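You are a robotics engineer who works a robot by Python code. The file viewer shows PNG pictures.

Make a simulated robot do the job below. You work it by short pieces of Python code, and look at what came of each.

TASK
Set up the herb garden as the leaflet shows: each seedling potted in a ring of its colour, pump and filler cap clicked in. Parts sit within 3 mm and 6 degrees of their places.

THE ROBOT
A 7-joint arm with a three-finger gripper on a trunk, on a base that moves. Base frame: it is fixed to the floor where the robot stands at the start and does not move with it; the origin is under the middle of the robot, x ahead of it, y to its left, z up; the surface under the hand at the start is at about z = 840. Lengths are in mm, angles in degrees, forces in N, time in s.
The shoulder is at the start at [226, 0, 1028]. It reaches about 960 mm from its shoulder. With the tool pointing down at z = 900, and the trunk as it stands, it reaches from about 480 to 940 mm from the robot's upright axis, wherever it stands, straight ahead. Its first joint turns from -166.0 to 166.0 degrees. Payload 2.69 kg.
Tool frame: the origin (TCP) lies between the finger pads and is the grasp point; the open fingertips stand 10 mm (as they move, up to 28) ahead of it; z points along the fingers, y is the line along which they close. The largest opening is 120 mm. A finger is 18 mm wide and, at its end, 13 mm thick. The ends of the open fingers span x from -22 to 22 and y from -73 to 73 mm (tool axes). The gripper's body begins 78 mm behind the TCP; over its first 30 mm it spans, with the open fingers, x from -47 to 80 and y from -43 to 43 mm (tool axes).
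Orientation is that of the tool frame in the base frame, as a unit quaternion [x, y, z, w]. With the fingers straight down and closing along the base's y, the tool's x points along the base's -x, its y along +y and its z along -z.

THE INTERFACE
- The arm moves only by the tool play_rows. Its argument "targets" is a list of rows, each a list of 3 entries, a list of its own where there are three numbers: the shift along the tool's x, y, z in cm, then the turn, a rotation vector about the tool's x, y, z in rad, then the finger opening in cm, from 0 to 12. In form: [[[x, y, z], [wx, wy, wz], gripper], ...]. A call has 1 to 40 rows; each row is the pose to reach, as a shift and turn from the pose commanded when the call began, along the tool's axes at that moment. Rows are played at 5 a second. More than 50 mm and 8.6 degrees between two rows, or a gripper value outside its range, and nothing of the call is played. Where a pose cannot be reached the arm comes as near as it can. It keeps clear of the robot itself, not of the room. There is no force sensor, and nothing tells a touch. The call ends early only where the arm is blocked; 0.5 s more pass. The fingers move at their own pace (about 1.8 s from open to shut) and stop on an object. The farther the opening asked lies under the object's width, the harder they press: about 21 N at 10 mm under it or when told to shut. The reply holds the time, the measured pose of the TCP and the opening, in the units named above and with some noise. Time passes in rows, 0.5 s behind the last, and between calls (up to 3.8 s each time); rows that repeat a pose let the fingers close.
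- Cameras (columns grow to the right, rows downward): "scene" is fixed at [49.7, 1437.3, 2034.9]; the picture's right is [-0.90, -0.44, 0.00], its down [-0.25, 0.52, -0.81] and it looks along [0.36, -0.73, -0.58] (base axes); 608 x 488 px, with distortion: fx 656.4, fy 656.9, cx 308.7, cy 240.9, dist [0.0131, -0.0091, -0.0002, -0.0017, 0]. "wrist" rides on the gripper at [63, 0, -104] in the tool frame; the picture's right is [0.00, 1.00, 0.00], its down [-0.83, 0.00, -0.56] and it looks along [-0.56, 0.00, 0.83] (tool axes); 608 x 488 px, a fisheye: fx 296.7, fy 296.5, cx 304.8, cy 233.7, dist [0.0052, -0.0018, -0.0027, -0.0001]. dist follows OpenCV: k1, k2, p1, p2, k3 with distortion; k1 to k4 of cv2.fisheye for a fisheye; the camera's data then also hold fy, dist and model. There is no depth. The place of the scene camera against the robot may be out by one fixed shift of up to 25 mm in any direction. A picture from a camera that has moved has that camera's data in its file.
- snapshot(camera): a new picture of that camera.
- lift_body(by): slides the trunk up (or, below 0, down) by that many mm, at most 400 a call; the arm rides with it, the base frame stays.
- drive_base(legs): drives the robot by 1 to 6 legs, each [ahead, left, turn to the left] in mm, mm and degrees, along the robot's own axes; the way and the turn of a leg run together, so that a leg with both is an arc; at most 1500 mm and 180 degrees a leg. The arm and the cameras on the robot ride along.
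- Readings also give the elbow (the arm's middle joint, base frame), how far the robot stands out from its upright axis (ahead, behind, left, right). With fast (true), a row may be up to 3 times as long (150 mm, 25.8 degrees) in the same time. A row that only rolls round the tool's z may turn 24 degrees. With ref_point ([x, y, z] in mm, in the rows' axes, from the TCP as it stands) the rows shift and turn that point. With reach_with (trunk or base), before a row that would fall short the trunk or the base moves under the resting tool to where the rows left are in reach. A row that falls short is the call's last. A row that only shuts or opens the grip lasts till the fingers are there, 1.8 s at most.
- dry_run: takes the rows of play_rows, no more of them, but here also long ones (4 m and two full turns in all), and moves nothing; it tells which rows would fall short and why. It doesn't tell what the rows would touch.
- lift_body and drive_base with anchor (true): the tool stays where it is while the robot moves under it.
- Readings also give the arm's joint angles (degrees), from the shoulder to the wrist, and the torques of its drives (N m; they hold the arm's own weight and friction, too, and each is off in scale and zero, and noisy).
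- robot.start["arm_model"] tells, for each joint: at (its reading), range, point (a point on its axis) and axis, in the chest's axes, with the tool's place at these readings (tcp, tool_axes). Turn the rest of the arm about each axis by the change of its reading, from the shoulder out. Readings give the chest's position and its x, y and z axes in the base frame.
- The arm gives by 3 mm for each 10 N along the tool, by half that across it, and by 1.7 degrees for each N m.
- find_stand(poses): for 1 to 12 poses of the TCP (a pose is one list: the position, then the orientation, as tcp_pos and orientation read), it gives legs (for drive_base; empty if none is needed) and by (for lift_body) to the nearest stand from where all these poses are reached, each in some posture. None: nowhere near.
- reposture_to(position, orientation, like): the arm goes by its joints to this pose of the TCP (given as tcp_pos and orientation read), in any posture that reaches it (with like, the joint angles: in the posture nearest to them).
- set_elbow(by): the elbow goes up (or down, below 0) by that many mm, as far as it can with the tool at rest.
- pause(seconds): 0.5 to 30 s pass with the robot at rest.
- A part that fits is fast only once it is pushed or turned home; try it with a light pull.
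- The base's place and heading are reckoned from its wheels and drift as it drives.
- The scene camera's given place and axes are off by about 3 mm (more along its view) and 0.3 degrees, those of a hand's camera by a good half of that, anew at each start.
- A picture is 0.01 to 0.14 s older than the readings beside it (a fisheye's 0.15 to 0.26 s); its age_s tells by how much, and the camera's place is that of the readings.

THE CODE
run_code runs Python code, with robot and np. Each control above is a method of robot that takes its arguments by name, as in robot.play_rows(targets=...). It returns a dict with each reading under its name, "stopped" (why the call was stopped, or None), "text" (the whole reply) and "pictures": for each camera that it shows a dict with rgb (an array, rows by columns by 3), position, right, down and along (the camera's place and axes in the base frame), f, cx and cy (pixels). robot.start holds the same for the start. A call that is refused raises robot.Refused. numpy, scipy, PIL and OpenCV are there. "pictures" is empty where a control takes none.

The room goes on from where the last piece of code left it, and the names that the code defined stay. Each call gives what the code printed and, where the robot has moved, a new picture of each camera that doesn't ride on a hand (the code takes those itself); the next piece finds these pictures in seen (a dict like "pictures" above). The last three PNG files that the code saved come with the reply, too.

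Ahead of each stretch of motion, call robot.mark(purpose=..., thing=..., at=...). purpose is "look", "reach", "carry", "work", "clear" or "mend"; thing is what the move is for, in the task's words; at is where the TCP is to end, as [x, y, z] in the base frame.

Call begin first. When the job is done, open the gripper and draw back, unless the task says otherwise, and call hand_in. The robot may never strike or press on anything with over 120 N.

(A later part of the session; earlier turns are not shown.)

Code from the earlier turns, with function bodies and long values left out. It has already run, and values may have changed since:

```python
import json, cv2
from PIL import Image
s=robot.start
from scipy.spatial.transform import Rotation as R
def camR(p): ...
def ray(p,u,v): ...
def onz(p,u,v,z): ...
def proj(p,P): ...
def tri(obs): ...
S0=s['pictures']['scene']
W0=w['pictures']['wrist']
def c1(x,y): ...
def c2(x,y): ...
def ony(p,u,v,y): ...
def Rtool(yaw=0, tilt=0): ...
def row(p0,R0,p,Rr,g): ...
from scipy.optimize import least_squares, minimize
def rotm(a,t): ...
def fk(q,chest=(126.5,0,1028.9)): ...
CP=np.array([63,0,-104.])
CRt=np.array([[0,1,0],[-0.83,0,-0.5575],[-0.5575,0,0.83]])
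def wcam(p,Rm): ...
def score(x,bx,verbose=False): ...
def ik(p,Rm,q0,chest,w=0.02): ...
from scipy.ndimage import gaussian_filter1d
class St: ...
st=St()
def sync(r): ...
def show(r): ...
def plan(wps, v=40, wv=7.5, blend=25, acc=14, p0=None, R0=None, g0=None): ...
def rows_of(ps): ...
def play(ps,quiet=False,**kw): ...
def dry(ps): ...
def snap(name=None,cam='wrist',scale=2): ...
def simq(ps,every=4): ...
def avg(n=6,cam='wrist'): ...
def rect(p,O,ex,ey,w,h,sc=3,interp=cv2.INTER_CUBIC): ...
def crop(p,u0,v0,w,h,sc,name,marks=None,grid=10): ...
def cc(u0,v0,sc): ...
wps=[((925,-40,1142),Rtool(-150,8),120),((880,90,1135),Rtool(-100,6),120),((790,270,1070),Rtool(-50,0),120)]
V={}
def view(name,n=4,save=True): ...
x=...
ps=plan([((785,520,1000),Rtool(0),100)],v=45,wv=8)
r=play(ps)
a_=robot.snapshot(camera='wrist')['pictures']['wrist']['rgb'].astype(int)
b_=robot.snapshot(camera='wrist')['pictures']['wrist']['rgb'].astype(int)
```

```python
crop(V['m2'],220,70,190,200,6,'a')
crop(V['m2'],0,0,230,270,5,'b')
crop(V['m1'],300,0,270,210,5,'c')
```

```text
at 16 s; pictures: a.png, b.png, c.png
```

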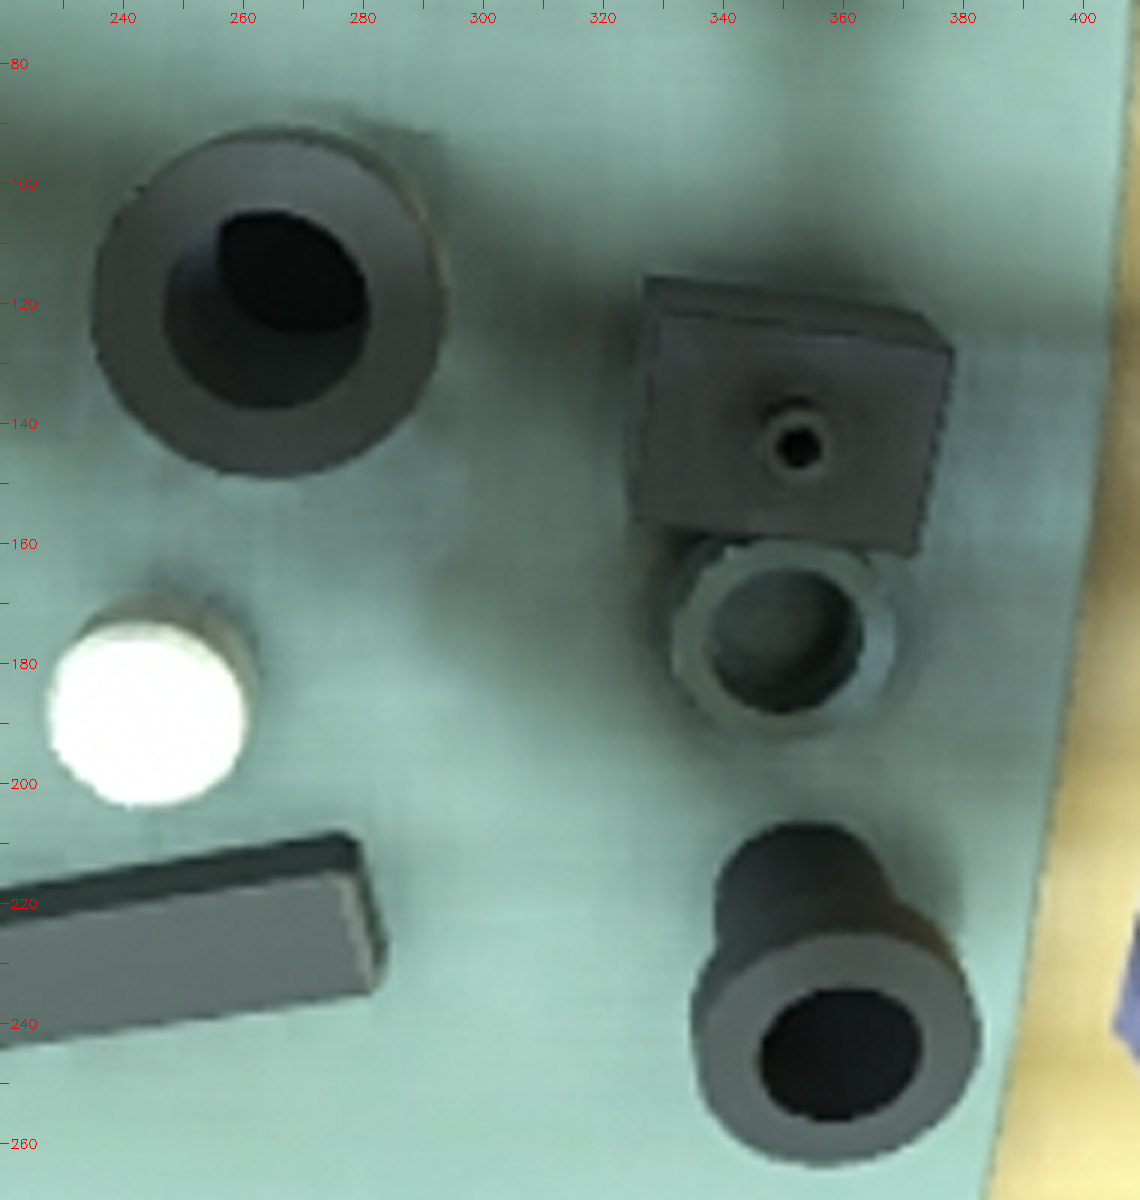

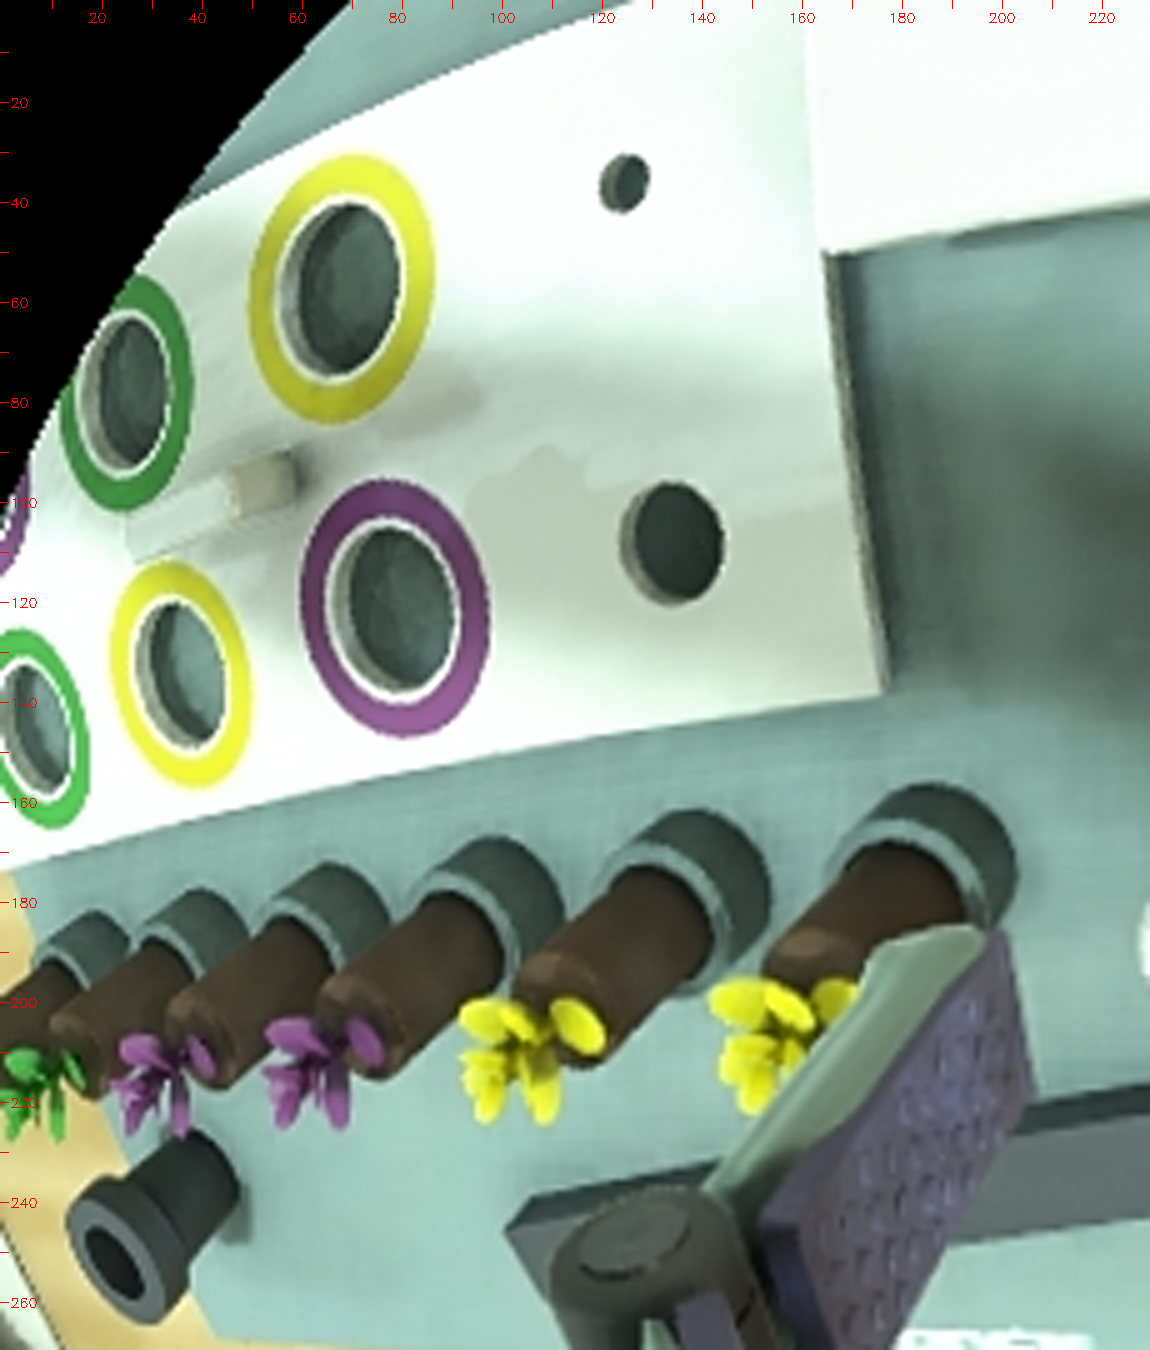

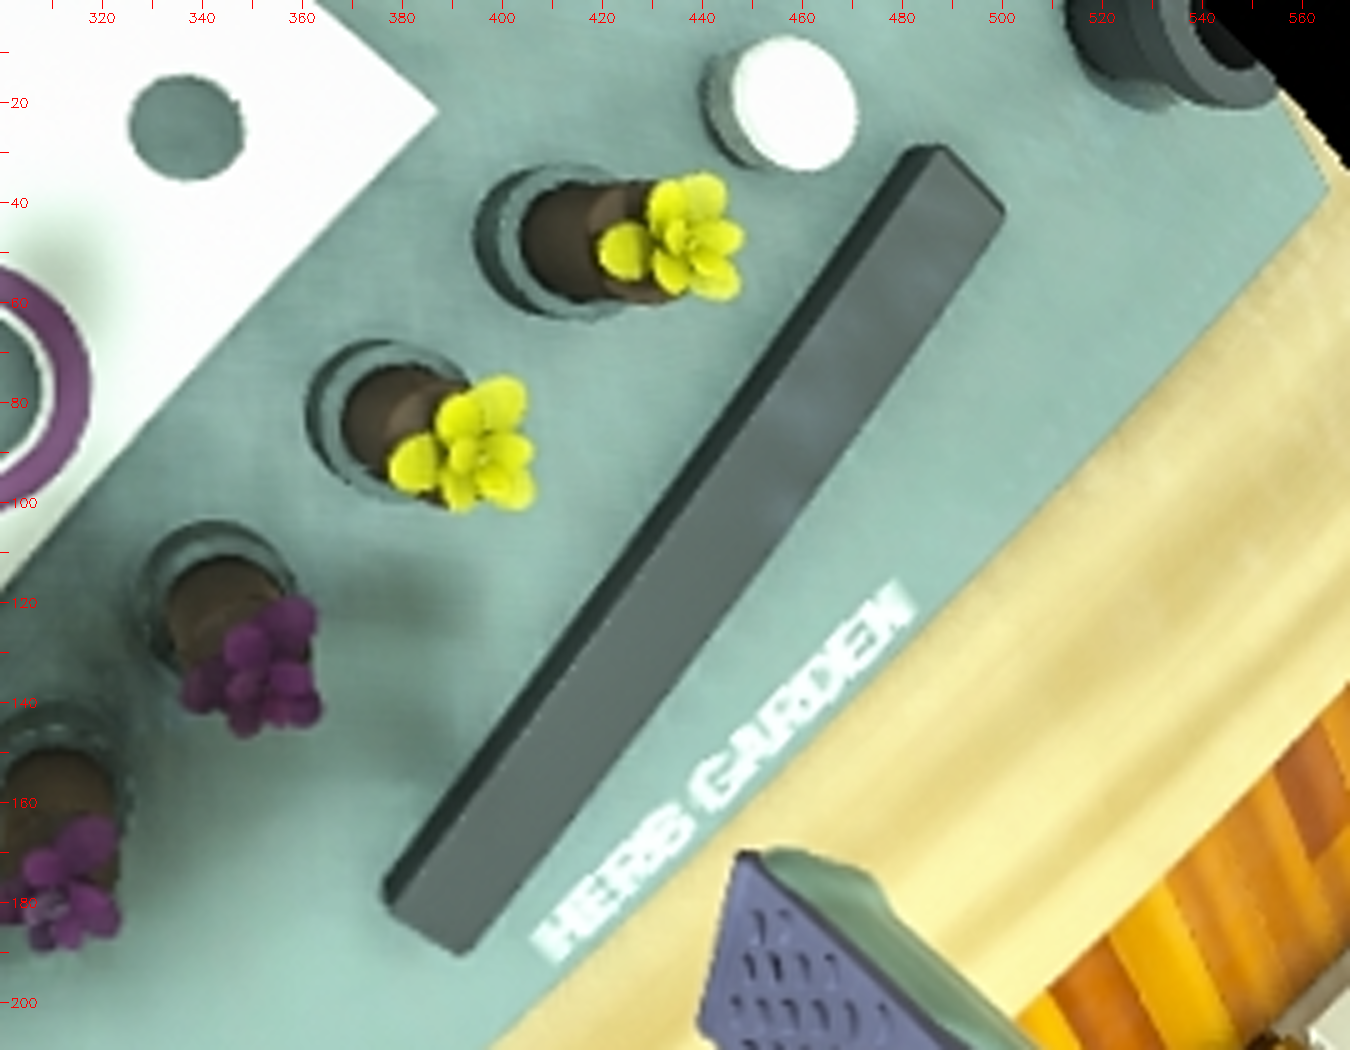

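```python
m1,m2=V['m1'],V['m2']
a=cc(220,70,6); b=cc(0,0,5); c=cc(300,0,5)
print('caphole',tri([(m2,*b(672,544)),(m1,*c(187,128))]))
print('deckcorner',tri([(m2,*b(880,696)),(m1,*c(438,110))]))
print('captop',tri([(m2,*a(147,714)),(m1,*c(795,104))]))
print('matcorner',tri([(m2,383,275),(m1,*c(1328,187))]),tri([(m2,*b(218,1338)),(m1,316.5,281)]))
print('potA',tri([(m2,*b(116,1262)),(m1,299.7,262.2)]))
print('post',tri([(m2,*a(370,994)),(m1,*c(1004,212))]),tri([(m2,*b(505,1232)),(m1,*c(392,905))]))
print('ringP',tri([(m2,*b(395,608)),(m1,291,77.5)]),tri([(m2,*b(342,288)),(m1,238,40)]))
from scipy.ndimage import map_coordinates
def edges(p,P,w=2.5,sign=0,thr=6,closed=False):
    uv=proj(p,P); t=np.gradient(uv,axis=0); t/=np.linalg.norm(t,axis=1)[:,None]+1e-9; n=np.stack([t[:,1],-t[:,0]],1)
    if 'lin' not in p: p['lin']=p['rgb'].astype(float)
    ds=np.arange(-w-1,w+1.01,.25); Q=uv[:,None]+ds[None,:,None]*n[:,None]
    prof=np.stack([map_coordinates(p['lin'][...,k],[Q[...,1],Q[...,0]],order=1,mode='nearest') for k in range(3)],-1)
    g=gaussian_filter1d(prof,2.2,axis=1,order=1,mode='nearest')*4
    mag=np.linalg.norm(g,axis=2)/1.73
    if sign: mag=mag*(np.sign(g.sum(2))==sign)
    mag2=mag[:,4:-4]; i=mag2.argmax(1)+4; k=np.arange(len(uv))
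    y0,y1,y2=mag[k,i-1],mag[k,i],mag[k,i+1]
    ok=(y1>thr)&(y1>=y0)&(y1>=y2)&(uv[:,0]>3)&(uv[:,0]<604)&(uv[:,1]>3)&(uv[:,1]<484)
    if p['model']=='fisheye': ok&=np.hypot(uv[:,0]-305,uv[:,1]-234)<322
    off=ds[i]+.25*np.clip(.5*(y0-y2)/np.minimum(y0-2*y1+y2,-1e-9),-1,1)
    if 'mask' in p: ok&=~p['mask'][np.clip(uv[:,1].astype(int),0,487),np.clip(uv[:,0].astype(int),0,607)]
    return uv+off[:,None]*n,n,ok
def circ(c,r,a0=0,a1=360,n=48):
    t=np.radians(np.linspace(a0,a1,n)); return np.array(c,float)+r*np.stack([np.cos(t),np.sin(t),0*t],1)
def seg(A,B,n=14,m=.1): return np.array(A,float)+np.linspace(m,1-m,n)[:,None]*(np.array(B,float)-np.array(A,float))
def fit(model,x0,ws=(4,2.5,1.5,1.5),prior=None,thr=6,quiet=False):
    # model(x) -> list of (cam, points)
    x=np.array(x0,float); x00=x.copy()
    for w in ws:
        E=[edges(it[0],it[1],w,sign=it[2] if len(it)>2 else 0,thr=thr) for it in model(x)]
        def f(x):
            o=[((proj(it[0],it[1])-e)*n).sum(1)[ok] for it,(e,n,ok) in zip(model(x),E)]
            if prior is not None: o.append((x-x00)/np.array(prior,float)*.3)
            return np.concatenate(o)
        r=least_squares(f,x,loss='soft_l1',f_scale=.3); x=r.x
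    if not quiet: print('   n',len(r.fun),'med',np.median(np.abs(r.fun)).round(2),'rms',np.sqrt(np.mean(r.fun**2)).round(2))
    return x
np.set_printoptions(precision=2,suppress=True,linewidth=160)
```

```text
caphole (array([750.3, 367.6, 860. ]), [array([0., 0.]), array([-0., -0.])])
deckcorner (array([783.1, 406.4, 861.5]), [array([0. , 0.1]), array([-0.1, -0.1])])
captop (array([831. , 466.9, 868.5]), [array([0.2, 0.6]), array([-0.5, -0.3])])
matcorner (array([948.7, 612.6, 849.6]), [array([0.3, 0.7]), array([-0.6, -0.3])]) (array([960.9,  98.4, 845.8]), [array([0.1, 0.2]), array([-0.2, -0.1])])
potA (array([895. , 139.2, 891.2]), [array([0., 0.]), array([-0., -0.])])
post (array([883.4, 497.6, 863.5]), [array([0.1, 0.4]), array([-0.3, -0.2])]) (array([902.8, 272. , 860. ]), [array([-0. , -0.1]), array([0.1, 0.1])])
ringP (array([751.9, 295.3, 858.8]), [array([0.1, 0.2]), array([-0.2, -0.1])]) (array([683.9, 293.6, 858.6]), [array([0. , 0.2]), array([-0.2, -0.1])])
at 16 s; pictures: none, as the robot has not moved
```

```python
def rz(d): t=np.radians(d); return np.array([[np.cos(t),-np.sin(t),0],[np.sin(t),np.cos(t),0],[0,0,1]])
print([onz(m2,*a(*q),872) for q in [(645,318),(955,350),(915,557),(635,520)]],[onz(m2,*a(*q),845) for q in [(643,276),(922,312)]])
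RC={}
for n,uv in dict(n1=(169,147),n2=(198,98),n3=(238,40),f1=(215.5,179),f2=(248.5,132),f3=(291,77.5)).items():
    c0=onz(m1,*uv,859)
    cams=[m1,m2] if n in('n3','f3','f2') else [m1]
    x=fit(lambda x:[(p,circ(x[:3],r_)) for p in cams for r_ in (x[3],x[4])],[*c0,27,19.5],ws=(2,1.5,1.5),prior=[50,50,50 if len(cams)>1 else .01,9,9]); RC[n]=x; print(n,x)
x=fit(lambda x:[(p,circ(x[:3],x[3])) for p in (m1,m2)],[750.3,367.6,860,11.5]); print('caphole',x)
x=fit(lambda x:[(m2,circ([x[0],x[1],859],x[2]))],[*onz(m2,*b(625,183),859)[:2],5.5]); print('stemhole',x)
x=fit(lambda x:[(p,circ(x[:3],r_)) for p in (m1,m2) for r_ in (x[3],x[4])],[895,139,891,12,21],ws=(2,1.5,1.5)); print('potA',x)
for n,uv in dict(potC=a(267,310),potB=a(840,1055)).items():
    print(n,fit(lambda x:[(m2,circ([x[0],x[1],891],r_)) for r_ in (x[2],x[3])],[*onz(m2,*uv,891)[:2],12,21],ws=(2,1.5,1.5)))
```

```text
[array([771.36, 537.39, 872.  ]), array([773.89, 578.95, 872.  ]), array([803.85, 576.17, 872.  ]), array([799.65, 536.93, 872.  ])] [array([770.74, 538.88, 845.  ]), array([774.37, 580.24, 845.  ])]
   n 90 med 0.09 rms 0.31
n1 [686.86 147.75 859.    27.15  19.9 ]
   n 97 med 0.12 rms 0.18
n2 [685.19 218.06 859.    27.34  17.24]
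   n 197 med 0.13 rms 0.29
n3 [683.75 293.61 860.44  27.33  17.39]
   n 99 med 0.32 rms 0.63
f1 [755.55 148.96 859.    27.34  18.  ]
   n 197 med 0.12 rms 0.22
f2 [753.55 220.06 860.    27.22  17.18]
   n 194 med 0.19 rms 0.72
f3 [751.9  295.39 860.88  27.31  17.64]
   n 96 med 0.1 rms 0.24
caphole [750.31 367.47 860.47  11.43]
   n 48 med 0.1 rms 0.13
stemhole [682.1  364.98   5.43]
   n 189 med 0.13 rms 0.26
potA [895.88 137.88 891.11  12.28  21.42]
   n 90 med 0.14 rms 0.35
potC [766.39 490.62  12.5   21.63]
   n 94 med 0.14 rms 0.25
potB [875.25 569.5   12.44  21.52]
at 16 s; pictures: none, as the robot has not moved
```

```python
ps=plan([((787.2,557.4,928),Rtool(-4.7),58)],v=35)
ps+= [ps[-1]]*1
r=play(ps); d=view('m3')
def toolcam(p):
    # camera of picture p expressed in the tool frame
    Rt=R.from_quat(p['quat']); d=dict(p); d['position']=Rt.inv().apply(p['position']-p['tcp'])
    for k in('right','down','along'): d[k]=Rt.inv().apply(p[k])
    return d
for k in V: t=toolcam(V[k]); print(k,t['position'],t['right']*100,t['along']*100,V[k]['quat']*100)
crop(d,190,90,240,240,5,'a')
```

```text
t 16.9 tcp [787.2, 558.6, 927.2] err [ 0.   1.2 -0.8] rot [-0.22  0.12 -0.11] open 58.1 stopped None
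  q [-12.5, 100.2, -84.2, 60.7, 96.1, -100.2, 78.9] tau [0.54, 24.12, 10.24, 2.42, 0.07, 0.11, 0.06] base [90.9, 120.1, 0.2] chest [218.3, 118.5, 1028.6]
m1 [  62.8     0.68 -103.79] [  0.54 100.     0.07] [-55.8    0.24  82.99] [42.2 90.7  0.2  0. ]
m2 [  61.82   -0.69 -103.75] [  0.26 100.    -0.08] [-55.52   0.21  83.17] [ -0.1 100.   -0.2  -0.2]
m3 [  62.99    0.51 -102.99] [  0.81 100.    -0.13] [-55.75   0.55  83.01] [ 4.2 99.9 -0.2 -0.1]
at 17 s; pictures: scene, v.png, a.png
```

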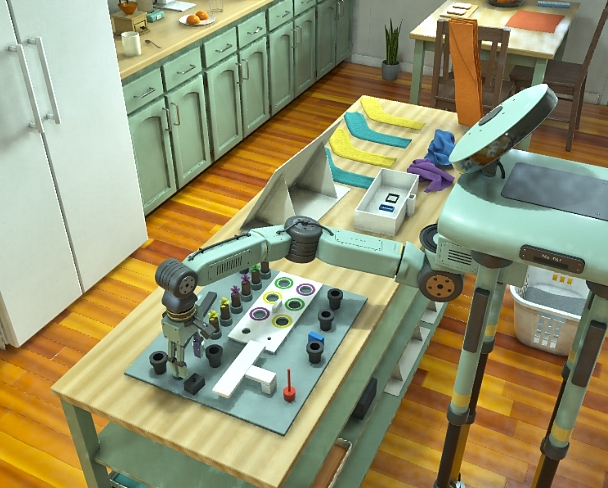

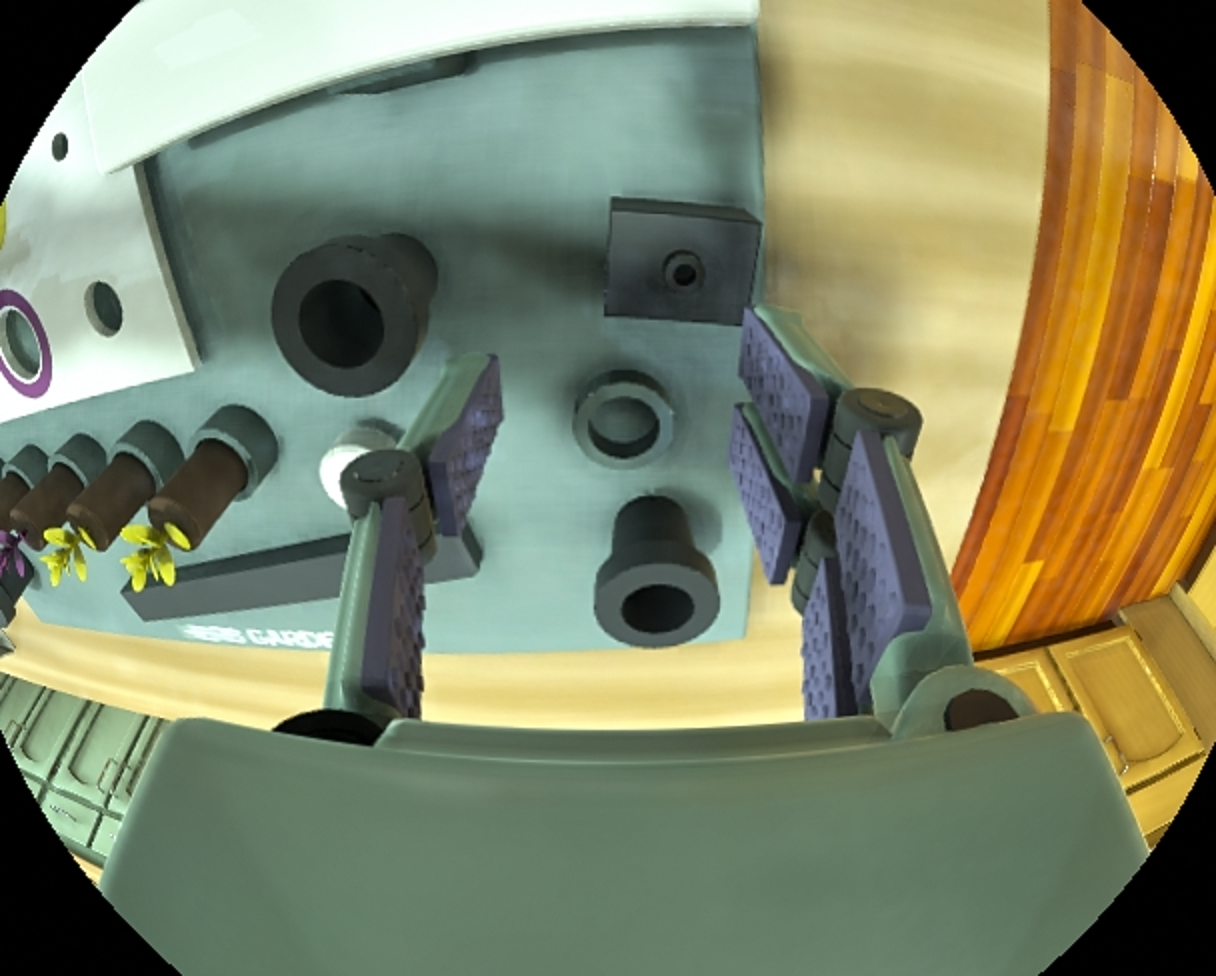

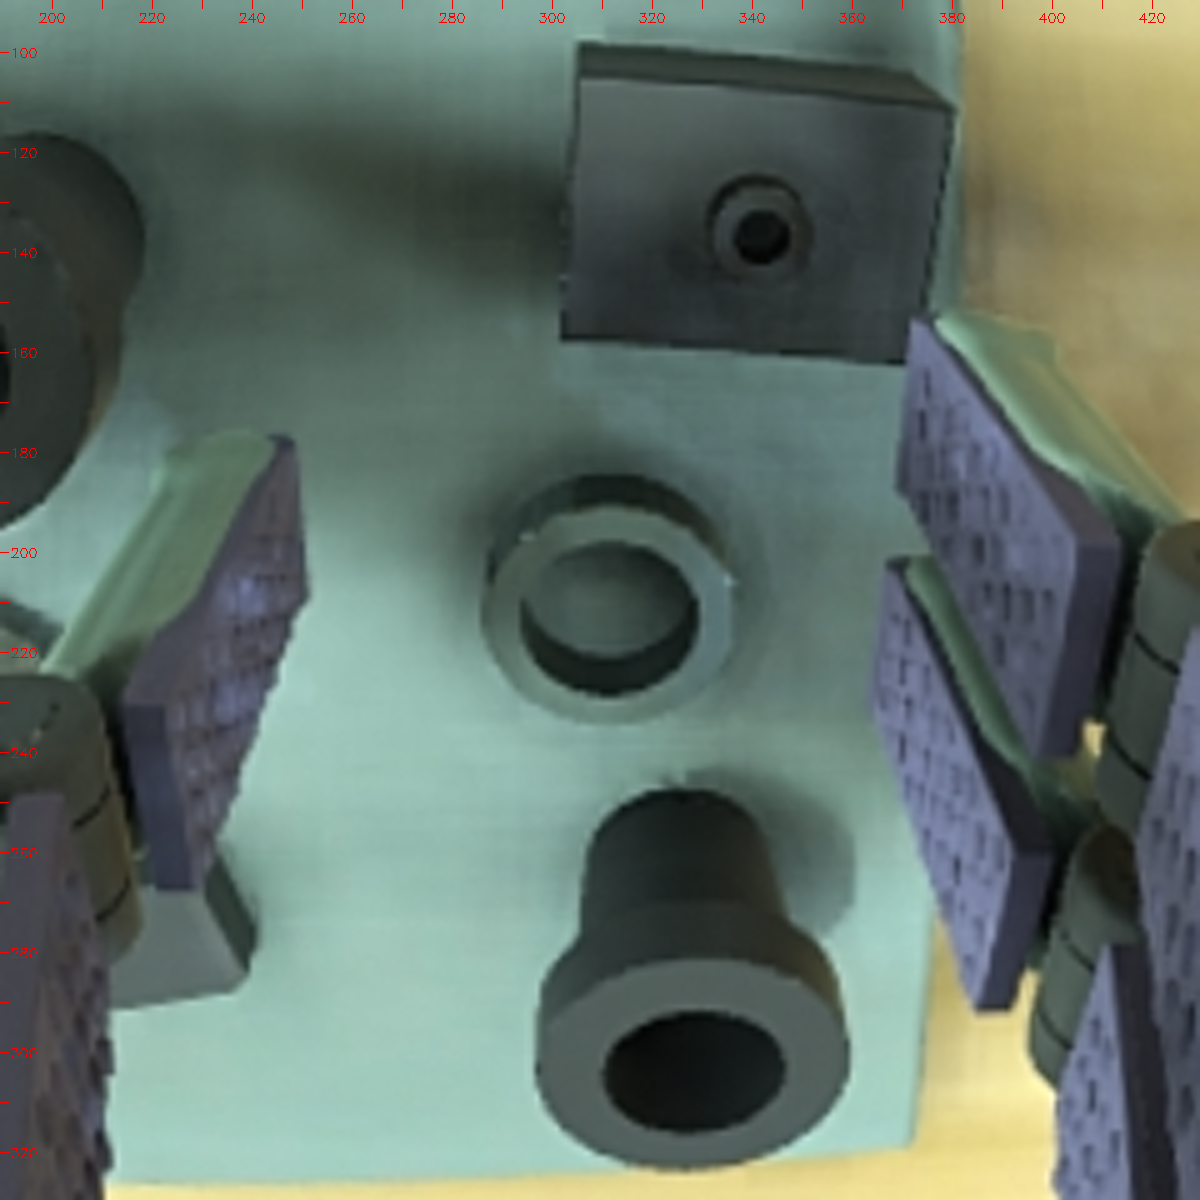

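```python
p_old=V['m3']; m3=avg(4); print(m3['position'],p_old['position'],m3['along']*100,p_old['along']*100, np.abs(m3['rgb'].astype(int)-p_old['rgb']).mean())
m3['tcp']=p_old['tcp']; m3['quat']=p_old['quat']
e=cc(190,90,5)
print([onz(m3,*e(*q),872) for q in [(580,78),(957,108),(560,340)]],[onz(m3,*e(*q),845) for q in [(579,42),(912,70)]])
for n,uv in dict(potC=(171,161),potB=e(695,1072)).items():
    print(n,fit(lambda x:[(m3,circ([x[0],x[1],891],r_)) for r_ in (x[2],x[3])],[*onz(m3,*uv,891)[:2],12.4,21.5],ws=(2,1.5,1.5)))
    print(n,fit(lambda x:[(p,circ(x[:3],r_)) for p in (m2,m3) for r_ in (x[3],x[4])],[*onz(m3,*uv,891),12.4,21.5],ws=(2,1.5,1.5)))
print('holder',fit(lambda x:[(p,circ(x[:3],x[3])) for p in (m2,m3)],[*onz(m3,*e(609,617),855),12.4],ws=(2,1.5,1.5)))
print('matcorner',tri([(m2,383,275),(m1,*c(1328,187)),(m3,*e(912,1145))]))
# finger corners in the tool frame
def onplane(p,u,v,ax,val):
    d=ray(p,u,v); o=np.array(p['position'],float); return o+d*(val-o[ax])/d[ax]
TC=wcam(np.zeros(3),np.eye(3))
print('single',[onplane(TC,*e(*q),1,-29) for q in [(296,443),(310,598),(163,708),(193,888)]])
print('pair',[onplane(TC,*e(*q),1,29) for q in [(911,320),(897,490),(887,563),(870,712),(1077,545),(1040,755),(1016,853),(977,1008)]])
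print('open120',[onplane(TC,*a_,1,-60) for a_ in [(177.3,194.3),(183.3,226.5)]],[onplane(TC,*a_,1,60) for a_ in [c(738,853),c(698,1025)]])
Image.fromarray(np.hstack([cv2.resize(x[330:410,140:240],None,fx=6,fy=6,interpolation=cv2.INTER_CUBIC) for x in (S0['rgb'],robot.snapshot(camera='scene')['pictures']['scene']['rgb'])])).save('a.png')
```

```text
[ 724.7  564.8 1030.3] [ 724.7  564.8 1030.3] [ 55.42  -4.46 -83.11] [ 55.42  -4.46 -83.11] 4.7789918572044865
[array([749.56, 562.82, 872.  ]), array([754.44, 602.96, 872.  ]), array([779.06, 558.36, 872.  ])] [array([749.22, 562.7 , 845.  ]), array([754.52, 603.68, 845.  ])]
   n 85 med 0.19 rms 0.32
potC [766.94 489.75  12.66  21.75]
   n 175 med 0.21 rms 0.37
potC [766.12 490.99 893.36  12.41  21.36]
   n 94 med 0.16 rms 0.28
potB [877.2  569.07  12.57  21.77]
   n 188 med 0.23 rms 0.34
potB [872.27 568.75 895.38  12.16  21.08]
   n 92 med 0.24 rms 0.33
holder [822.51 561.09 860.12  11.82]
matcorner (array([948.5 , 612.34, 849.43]), [array([0.1, 0.5]), array([-0.8, -0.3]), array([0.5, 0.6])])
single [array([  3.36, -29.  ,  36.36]), array([-14.72, -29.  ,  35.73]), array([  7.24, -29.  , -19.35]), array([ -8.39, -29.  , -20.38])]
pair [array([23.12, 29.  , 17.76]), array([ 7.28, 29.  , 16.47]), array([-0.58, 29.  , 17.14]), array([-16.93,  29.  ,  16.59]), array([ 25.58,  29.  , -29.99]), array([ 11.16,  29.  , -30.65]), array([  2.92,  29.  , -30.18]), array([-11.96,  29.  , -29.69])]
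open120 [array([  5.8 , -60.  ,  14.43]), array([-11.17, -60.  ,  12.8 ])] [array([21.97, 60.  ,  5.2 ]), array([ 5.22, 60.  ,  5.43])]
at 17 s; pictures: a.png
```

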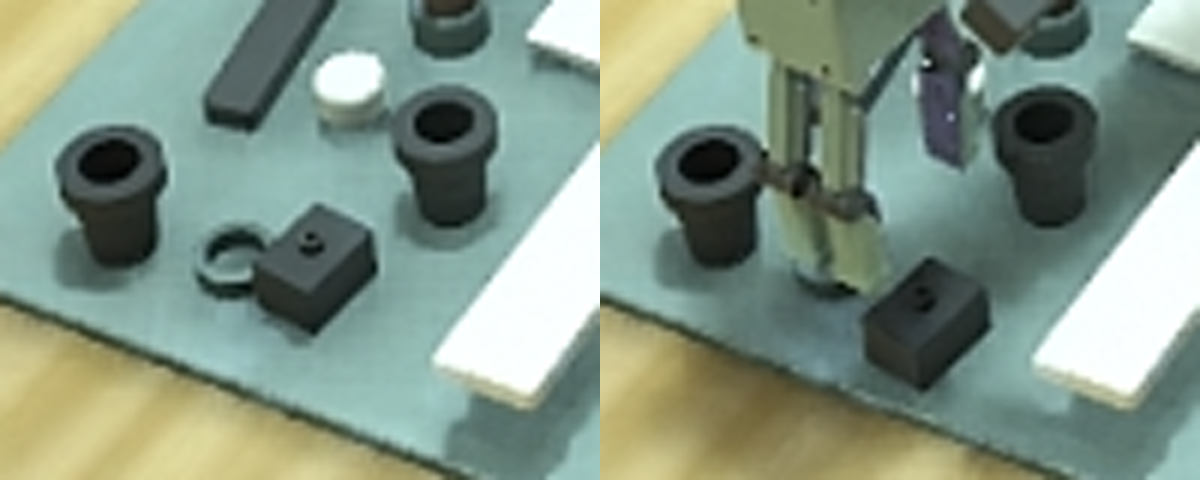

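```python
V['m3']=m3
crop(V['m1'],100,160,420,170,3,'a'); crop(V['m2'],130,150,380,170,3,'b')
df=np.abs(m3['rgb'].astype(int)-p_old['rgb']).mean(2); Image.fromarray(np.clip(df*8,0,255).astype(np.uint8)).save('c.png')
```

```text
at 17 s; pictures: a.png, b.png, c.png
```

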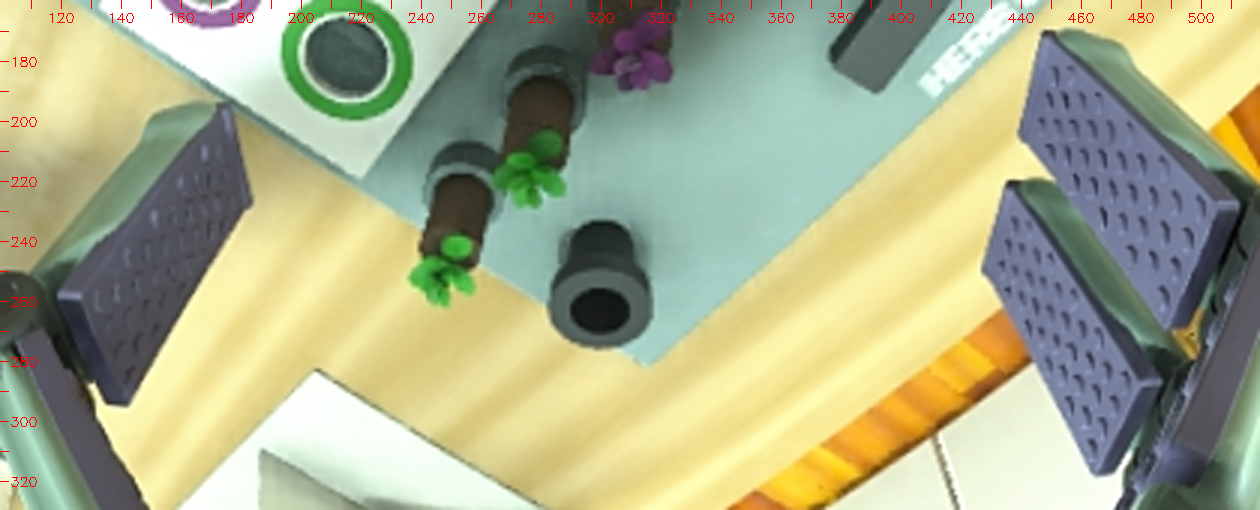

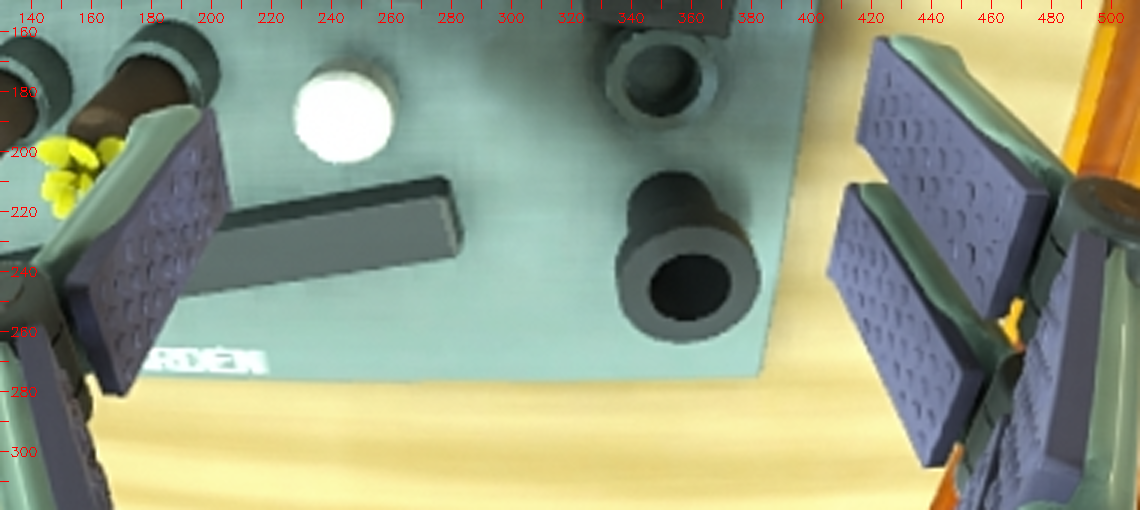

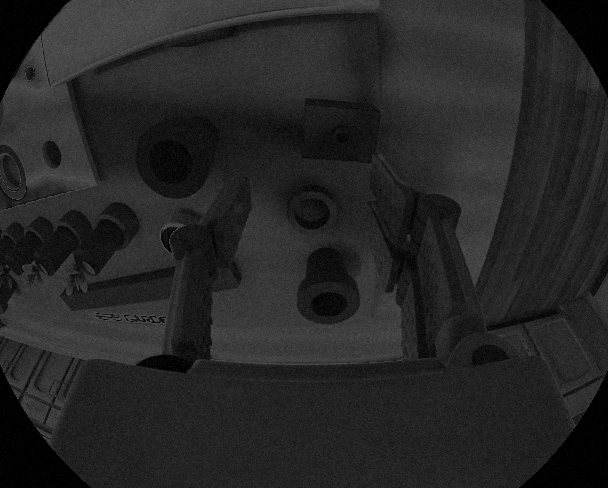

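```python
fa=cc(100,160,3); fb=cc(130,150,3)
FO={120.0:[fa(*q) for q in [(232,107),(252,201),(80,294),(128,404),(1042,33),(1019,134),(1005,184),(982,269),(1213,206),(1173,328),(1142,385),(1094,473)]],
100.4:[fb(*q) for q in [(215,112),(232,206),(88,283),(125,394),(873,40),(856,140),(846,186),(827,273),(1026,194),(990,314),(963,374),(924,466)]],
58.1:[e(*q) for q in [(296,443),(310,598),(163,708),(193,888),(911,320),(897,490),(887,563),(870,712),(1077,545),(1040,755),(1016,853),(977,1008)]]}
def tcam(h):
    d=dict(TC); A=CRt@R.from_rotvec(np.radians(h[3:6])).as_matrix().T; d['position']=CP+h[:3]; d['right'],d['down'],d['along']=A; return d
def fres(x):
    t=tcam(x[:6]); hw,cx,Lp,dy=x[6:10]; o=[]
    for k,(op,uv) in enumerate(FO.items()):
        z=x[10+k]; y=op/2+dy
        P=[(hw,-y,z),(-hw,-y,z),(hw,-y,z-Lp),(-hw,-y,z-Lp),(cx+hw,y,z),(cx-hw,y,z),(-cx+hw,y,z),(-cx-hw,y,z),(cx+hw,y,z-Lp),(cx-hw,y,z-Lp),(-cx+hw,y,z-Lp),(-cx-hw,y,z-Lp)]
        o.append((proj(t,P)-uv).ravel())
    return np.r_[np.concatenate(o),x[:3]/2*.4,x[3:6]/.3*.4,dy/.5*.4,(x[10]-9.7)/.5*.4]
r_=least_squares(fres,[0,0,0,0,0,0,8.5,13,52,0,10,18,26],loss='soft_l1',f_scale=.5); print(r_.x,np.sqrt(np.mean(r_.fun**2))); HE=r_.x[:6]
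cov=np.linalg.inv(r_.jac.T@r_.jac)*.16; print(np.sqrt(np.diag(cov)))
# given camera in the tool frame, mean over the views
GT=[toolcam(V[k]) for k in V]; w0=dict(W0); w0['tcp']=np.array(s['tcp_pos']); w0['quat']=np.array(s['orientation']); GT.append(toolcam(w0))
print(np.mean([t['position'] for t in GT],0),[np.degrees(R.from_matrix(camR(t).T@CRt).as_rotvec()) for t in GT])
```

```text
[-1.03 -3.16 -5.7  -0.19  1.9  -0.56  8.51 13.   49.77  2.17  9.85 18.31 27.79] 1.007309744809597
[0.43 0.44 0.9  0.14 0.15 0.12 0.08 0.1  0.36 0.32 0.52 0.55 0.58]
[  62.93   -0.05 -103.61] [array([ 0.04, -0.03, -0.31]), array([-0.04,  0.16, -0.15]), array([-0.07,  0.  , -0.46]), array([ 0.05,  0.01, -0.25])]
at 17 s; pictures: none, as the robot has not moved
```

```python
print(r_.fun[:72].reshape(3,24).round(1))
def fres(x):
    t=tcam(x[:6]); hw,cx,Lp,dy,toe,hw2=x[6:12]; o=[]
    for k,(op,uv) in enumerate(FO.items()):
        z=x[12+k]; y=op/2+dy; y2=y+toe
        P=[(hw,-y,z),(-hw,-y,z),(hw2,-y2,z-Lp),(-hw2,-y2,z-Lp),(cx+hw,y,z),(cx-hw,y,z),(-cx+hw,y,z),(-cx-hw,y,z),(cx+hw2,y2,z-Lp),(cx-hw2,y2,z-Lp),(-cx+hw2,y2,z-Lp),(-cx-hw2,y2,z-Lp)]
        o.append((proj(t,P)-uv).ravel())
    return np.r_[np.concatenate(o),x[:3]/2*.4,x[3:6]/.3*.4,dy/.5*.4,(x[12]-9.7)/.5*.4]
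r_=least_squares(fres,[0,0,0,0,0,0,8.5,13,52,0,0,8.5,10,18,26],loss='soft_l1',f_scale=.5); print(r_.x,np.sqrt(np.mean(r_.fun**2))); print(r_.fun[:72].reshape(3,24).round(1))
```

```text
[[-0.3 -0.7 -0.4 -0.8  0.2  0.1 -0.9  0.7 -0.9  0.7 -0.4  0.   0.4 -0.4  0.6 -0.4  1.  -1.4 -1.8 -0.4  0.1 -0.2  1.   1.9]
 [-0.1 -0.2 -0.8 -0.8  1.2  0.2  0.5  0.6  0.1  0.7  0.1 -0.2  0.3  0.4  0.7 -0.6 -1.7 -0.9 -2.7  0.8 -0.5  0.1  0.2  1.3]
 [-2.   0.3 -2.3 -0.6  1.2 -1.1  1.4  0.6  2.   1.5  1.4 -0.7  1.6  0.5  1.4 -1.5 -0.5 -0.1 -1.1  0.  -0.4  0.  -0.1  1.5]]
[ 1.09 -2.37 -0.06  0.04  0.04 -0.32  8.57 12.95 45.98  0.16  1.97  8.38  9.7  17.66 26.63] 0.505891602464276
[[-0.2 -0.2  0.4  0.3 -0.2  0.6 -0.8 -0.4 -0.   0.1 -0.2  0.5  0.4 -0.1  0.1  0.3  1.7 -0.5 -1.7 -0.8 -0.2 -0.7  0.6  0.1]
 [ 0.4 -0.1  0.3 -0.   0.   1.  -0.1 -0.   0.4 -0.2 -0.1 -0.1 -0.   0.5 -0.  -0.  -0.4 -0.  -2.   0.6 -0.2 -0.1  0.3 -0.1]
 [-0.1 -0.1 -0.1 -0.2 -0.2 -0.4  0.6  0.1  0.7  0.1 -0.1 -0.9  0.   0.3 -0.2 -1.1  0.5  0.5 -0.4 -0.1 -0.1  0.   0.1  0.5]]
at 17 s; pictures: none, as the robot has not moved
```

```python
HE=np.array([1.1,-2.35,-0.05,0.02,0.04,-0.31]); G0=np.array([-0.05,-0.05,0.3,0,0.03,-0.29])
def pose_of(p):
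    # tool pose from the picture's (given) camera pose
    g=tcam(G0); Rm=camR(p).T@camR(g); u,_,vt=np.linalg.svd(Rm); Rm=u@vt
    return np.array(p['position'])-Rm@g['position'],Rm
def cam_at(p,pos,Rm,he=None):
    t=tcam(HE if he is None else he); d=dict(p); d['position']=pos+Rm@t['position']; d['right'],d['down'],d['along']=camR(t)@Rm.T; d['tp']=pos; d['tR']=Rm; return d
def corr(p):
    if 'lin' not in p: p['lin']=p['rgb'].astype(float)
    pos,Rm=pose_of(p)
    if 'tcp' in p and p.get('still',True):
        pos=.6*pos+.4*p['tcp']; Rm=R.concatenate([R.from_matrix(Rm),R.from_quat(p['quat'])]).mean(weights=[.65,.35]).as_matrix()
    return cam_at(p,pos,Rm)
C={k:corr(V[k]) for k in V}
m1,m2,m3=C['m1'],C['m2'],C['m3']
print('potA',fit(lambda x:[(p,circ(x[:3],r_)) for p in (m1,m2) for r_ in (x[3],x[4])],[895,136,891,12.3,21.4],ws=(2.5,1.5,1.5)))
print('caphole',fit(lambda x:[(p,circ(x[:3],x[3])) for p in (m1,m2,m3)],[748.3,365.6,860,11.5]))
for n,uv in dict(potC=(171,161),potB=e(695,1072)).items():
    print(n,fit(lambda x:[(p,circ(x[:3],r_)) for p in (m2,m3) for r_ in (x[3],x[4])],[*onz(m3,*uv,893),12.4,21.5],ws=(2,1.5,1.5)))
print('matcorner',tri([(m2,383,275),(m1,*c(1328,187)),(m3,*e(912,1145))]))
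def box(c,yaw,dx,dy,z):
    return [np.array([c[0],c[1],0])+rz(yaw)@[a_*dx/2,b_*dy/2,z] for a_,b_ in ((-1,-1),(-1,1),(1,1),(1,-1))]
def loop(p,K,n=14,idx=(0,1,2,3),m=.1): return [(p,seg(K[i],K[(i+1)%4],n,m)) for i in idx]
for zt in (872,876):
    x=fit(lambda x:loop(m3,box(x[:2],x[2],x[3],x[4],zt))+loop(m3,box(x[:2],x[2],x[3],x[4],x[5]),idx=(0,)),[765.5,578.5,-7.4,29.5,40.5,846],ws=(3,2,1.5),thr=4); print(zt,x)
```

```text
n 189 med 0.24 rms 0.37
potA [892.42 138.83 893.49  12.16  21.28]
   n 143 med 0.3 rms 0.45
caphole [748.16 366.62 863.44  11.36]
   n 176 med 0.2 rms 0.37
potC [764.33 489.07 895.21  12.31  21.2 ]
   n 188 med 0.17 rms 0.27
potB [869.56 566.21 897.27  12.07  20.9 ]
matcorner (array([943.83, 609.07, 852.87]), [array([-0.1,  0.2]), array([-0.7, -0.2]), array([0.7, 0.7])])
   n 68 med 0.17 rms 0.41
872 [765.9  578.34  -7.83  30.11  40.7  842.31]
   n 68 med 0.17 rms 0.41
876 [764.83 577.94  -7.83  29.35  39.68 847.06]
at 17 s; pictures: none, as the robot has not moved
```

```python
robot.mark(purpose='reach',thing='pump',at=[765.3,578.1,887])
ps=plan([((766,577.3,915),Rtool(-7.8),58),((765.3,577.5,887.5),Rtool(-7.8),58)],v=22,blend=12,acc=9)
r=play(ps); d=view('m4'); C['m4']=m4=corr(d)
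x=fit(lambda x:loop(m4,box(x[:2],x[2],29.4,39.8,x[3])),[765.3,578,-7.8,876],ws=(4,2,1.5),thr=3); print(x)
K=box(x[:2],x[2],29.4,39.8,x[3]); crop(m4,190,90,240,240,5,'a',[np.array(K+K[:1])])
```

```text
t 18.3 tcp [766.8, 578.7, 885.1] err [ 1.5  1.2 -2.4] rot [-0.24 -0.21 -0.11] open 58.1 stopped None
  q [-13.9, 96.6, -85.1, 63.7, 93.7, -97.5, 86.1] tau [0.69, 24.03, 10.53, 2.56, 0.12, 0.06, 0.0] base [90.9, 120.1, 0.2] chest [218.5, 118.5, 1028.6]
   n 38 med 0.27 rms 0.47
[760.28 577.54  -8.35 881.37]
at 18 s; pictures: scene, v.png, a.png
```

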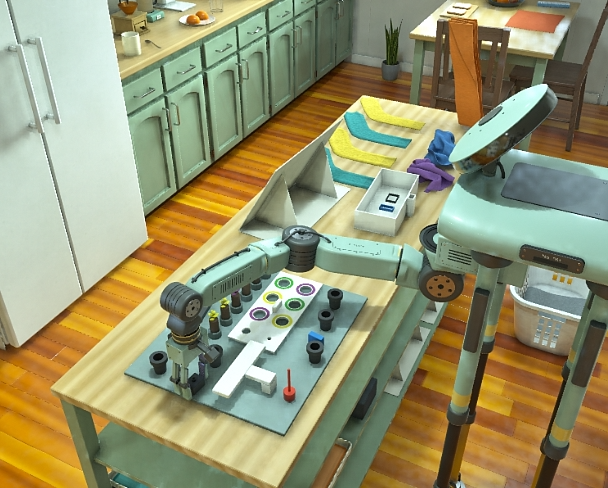

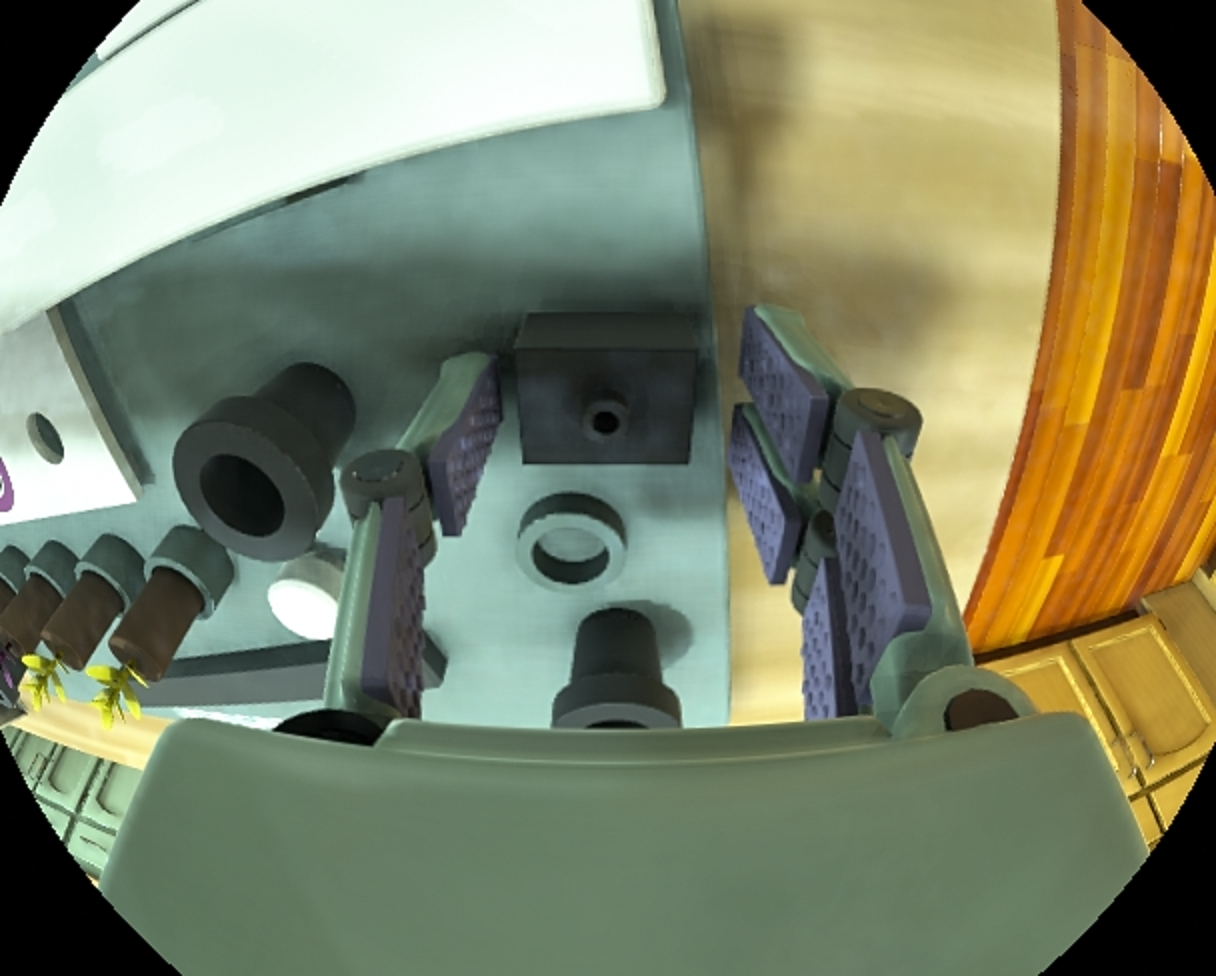

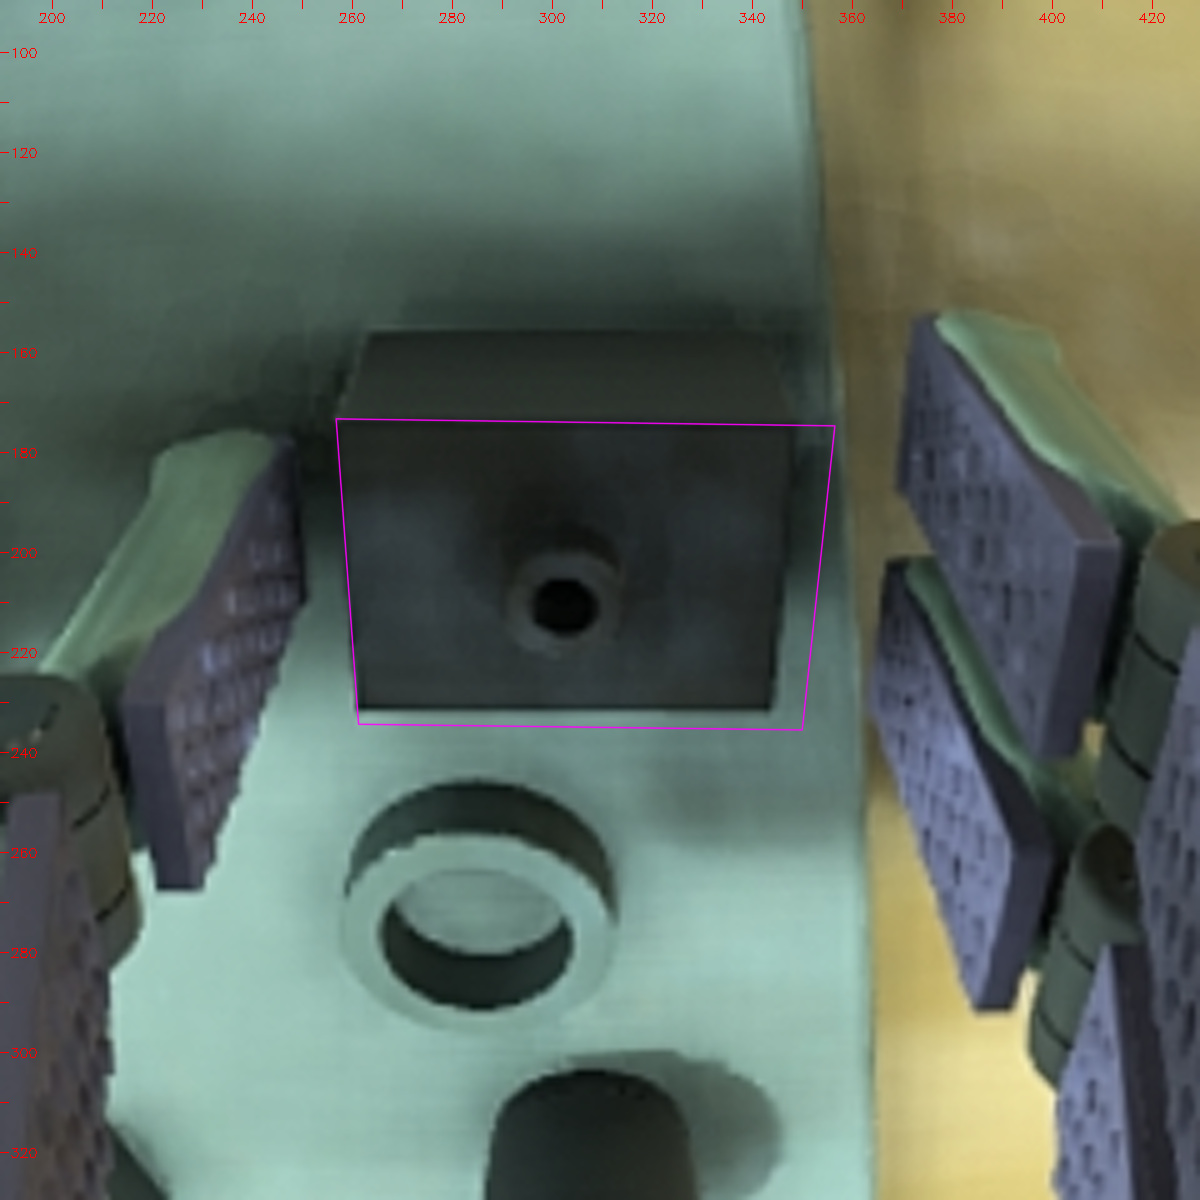

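```python
e=cc(190,90,5)
for n,(q3,q4) in dict(a=((580,78),(338,418)),b=((957,108),(795,425)),c=((560,340),(357,711)),noz=((761,238),(564,607)),bot=((579,42),(369,331))).items():
    print(n,tri([(m3,*e(*q3)),(m4,*e(*q4))]))
print(m4['tp'],V['m4']['tcp'],pose_of(V['m4'])[0])
for zt in (868,872,876):
    K=[onz(m4,*e(*q),zt) for q in [(338,418),(795,425),(771,711),(357,711)]]; print(zt,np.mean(K,0),np.linalg.norm(K[0]-K[1]),np.linalg.norm(K[2]-K[3]),np.linalg.norm(K[0]-K[3]),np.degrees(np.arctan2(*(K[2]-K[3])[:2])))
print('holder',fit(lambda x:[(p,circ(x[:3],x[3])) for p in (m2,m3,m4)],[820.5,558.5,860,11.9],ws=(3,2,1.5,1.5)))
```

```text
a (array([747.06, 559.21, 872.96]), [array([-2.1, -1.8]), array([2.8, 1.9])])
b (array([751.56, 598.12, 875.89]), [array([-2.7, -1.6]), array([3.5, 1.9])])
c (array([776.4 , 554.77, 873.61]), [array([-2. , -1.4]), array([2.4, 1.5])])
noz (array([764.26, 576.64, 879.91]), [array([-2.4, -1.5]), array([2.9, 1.7])])
bot (array([745.97, 559.3 , 852.64]), [array([-1.7, -1.4]), array([2.1, 1.5])])
[765.21 578.4  886.7 ] [766.8 578.7 885.1] [764.14 578.2  887.77]
868 [766.28 575.02 868.  ] 40.875700358733496 41.34895679066113 31.47975187700099 7.460941619800314
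872 [764.16 575.36 872.  ] 39.542998500890356 40.00082498983137 30.453393345092277 7.460941619800341
876 [762.04 575.69 876.  ] 38.210296643046995 38.65269318900173 29.427034813183713 7.460941619800347
   n 108 med 0.22 rms 0.49
holder [819.83 558.54 863.09  11.69]
at 18 s; pictures: none, as the robot has not moved
```

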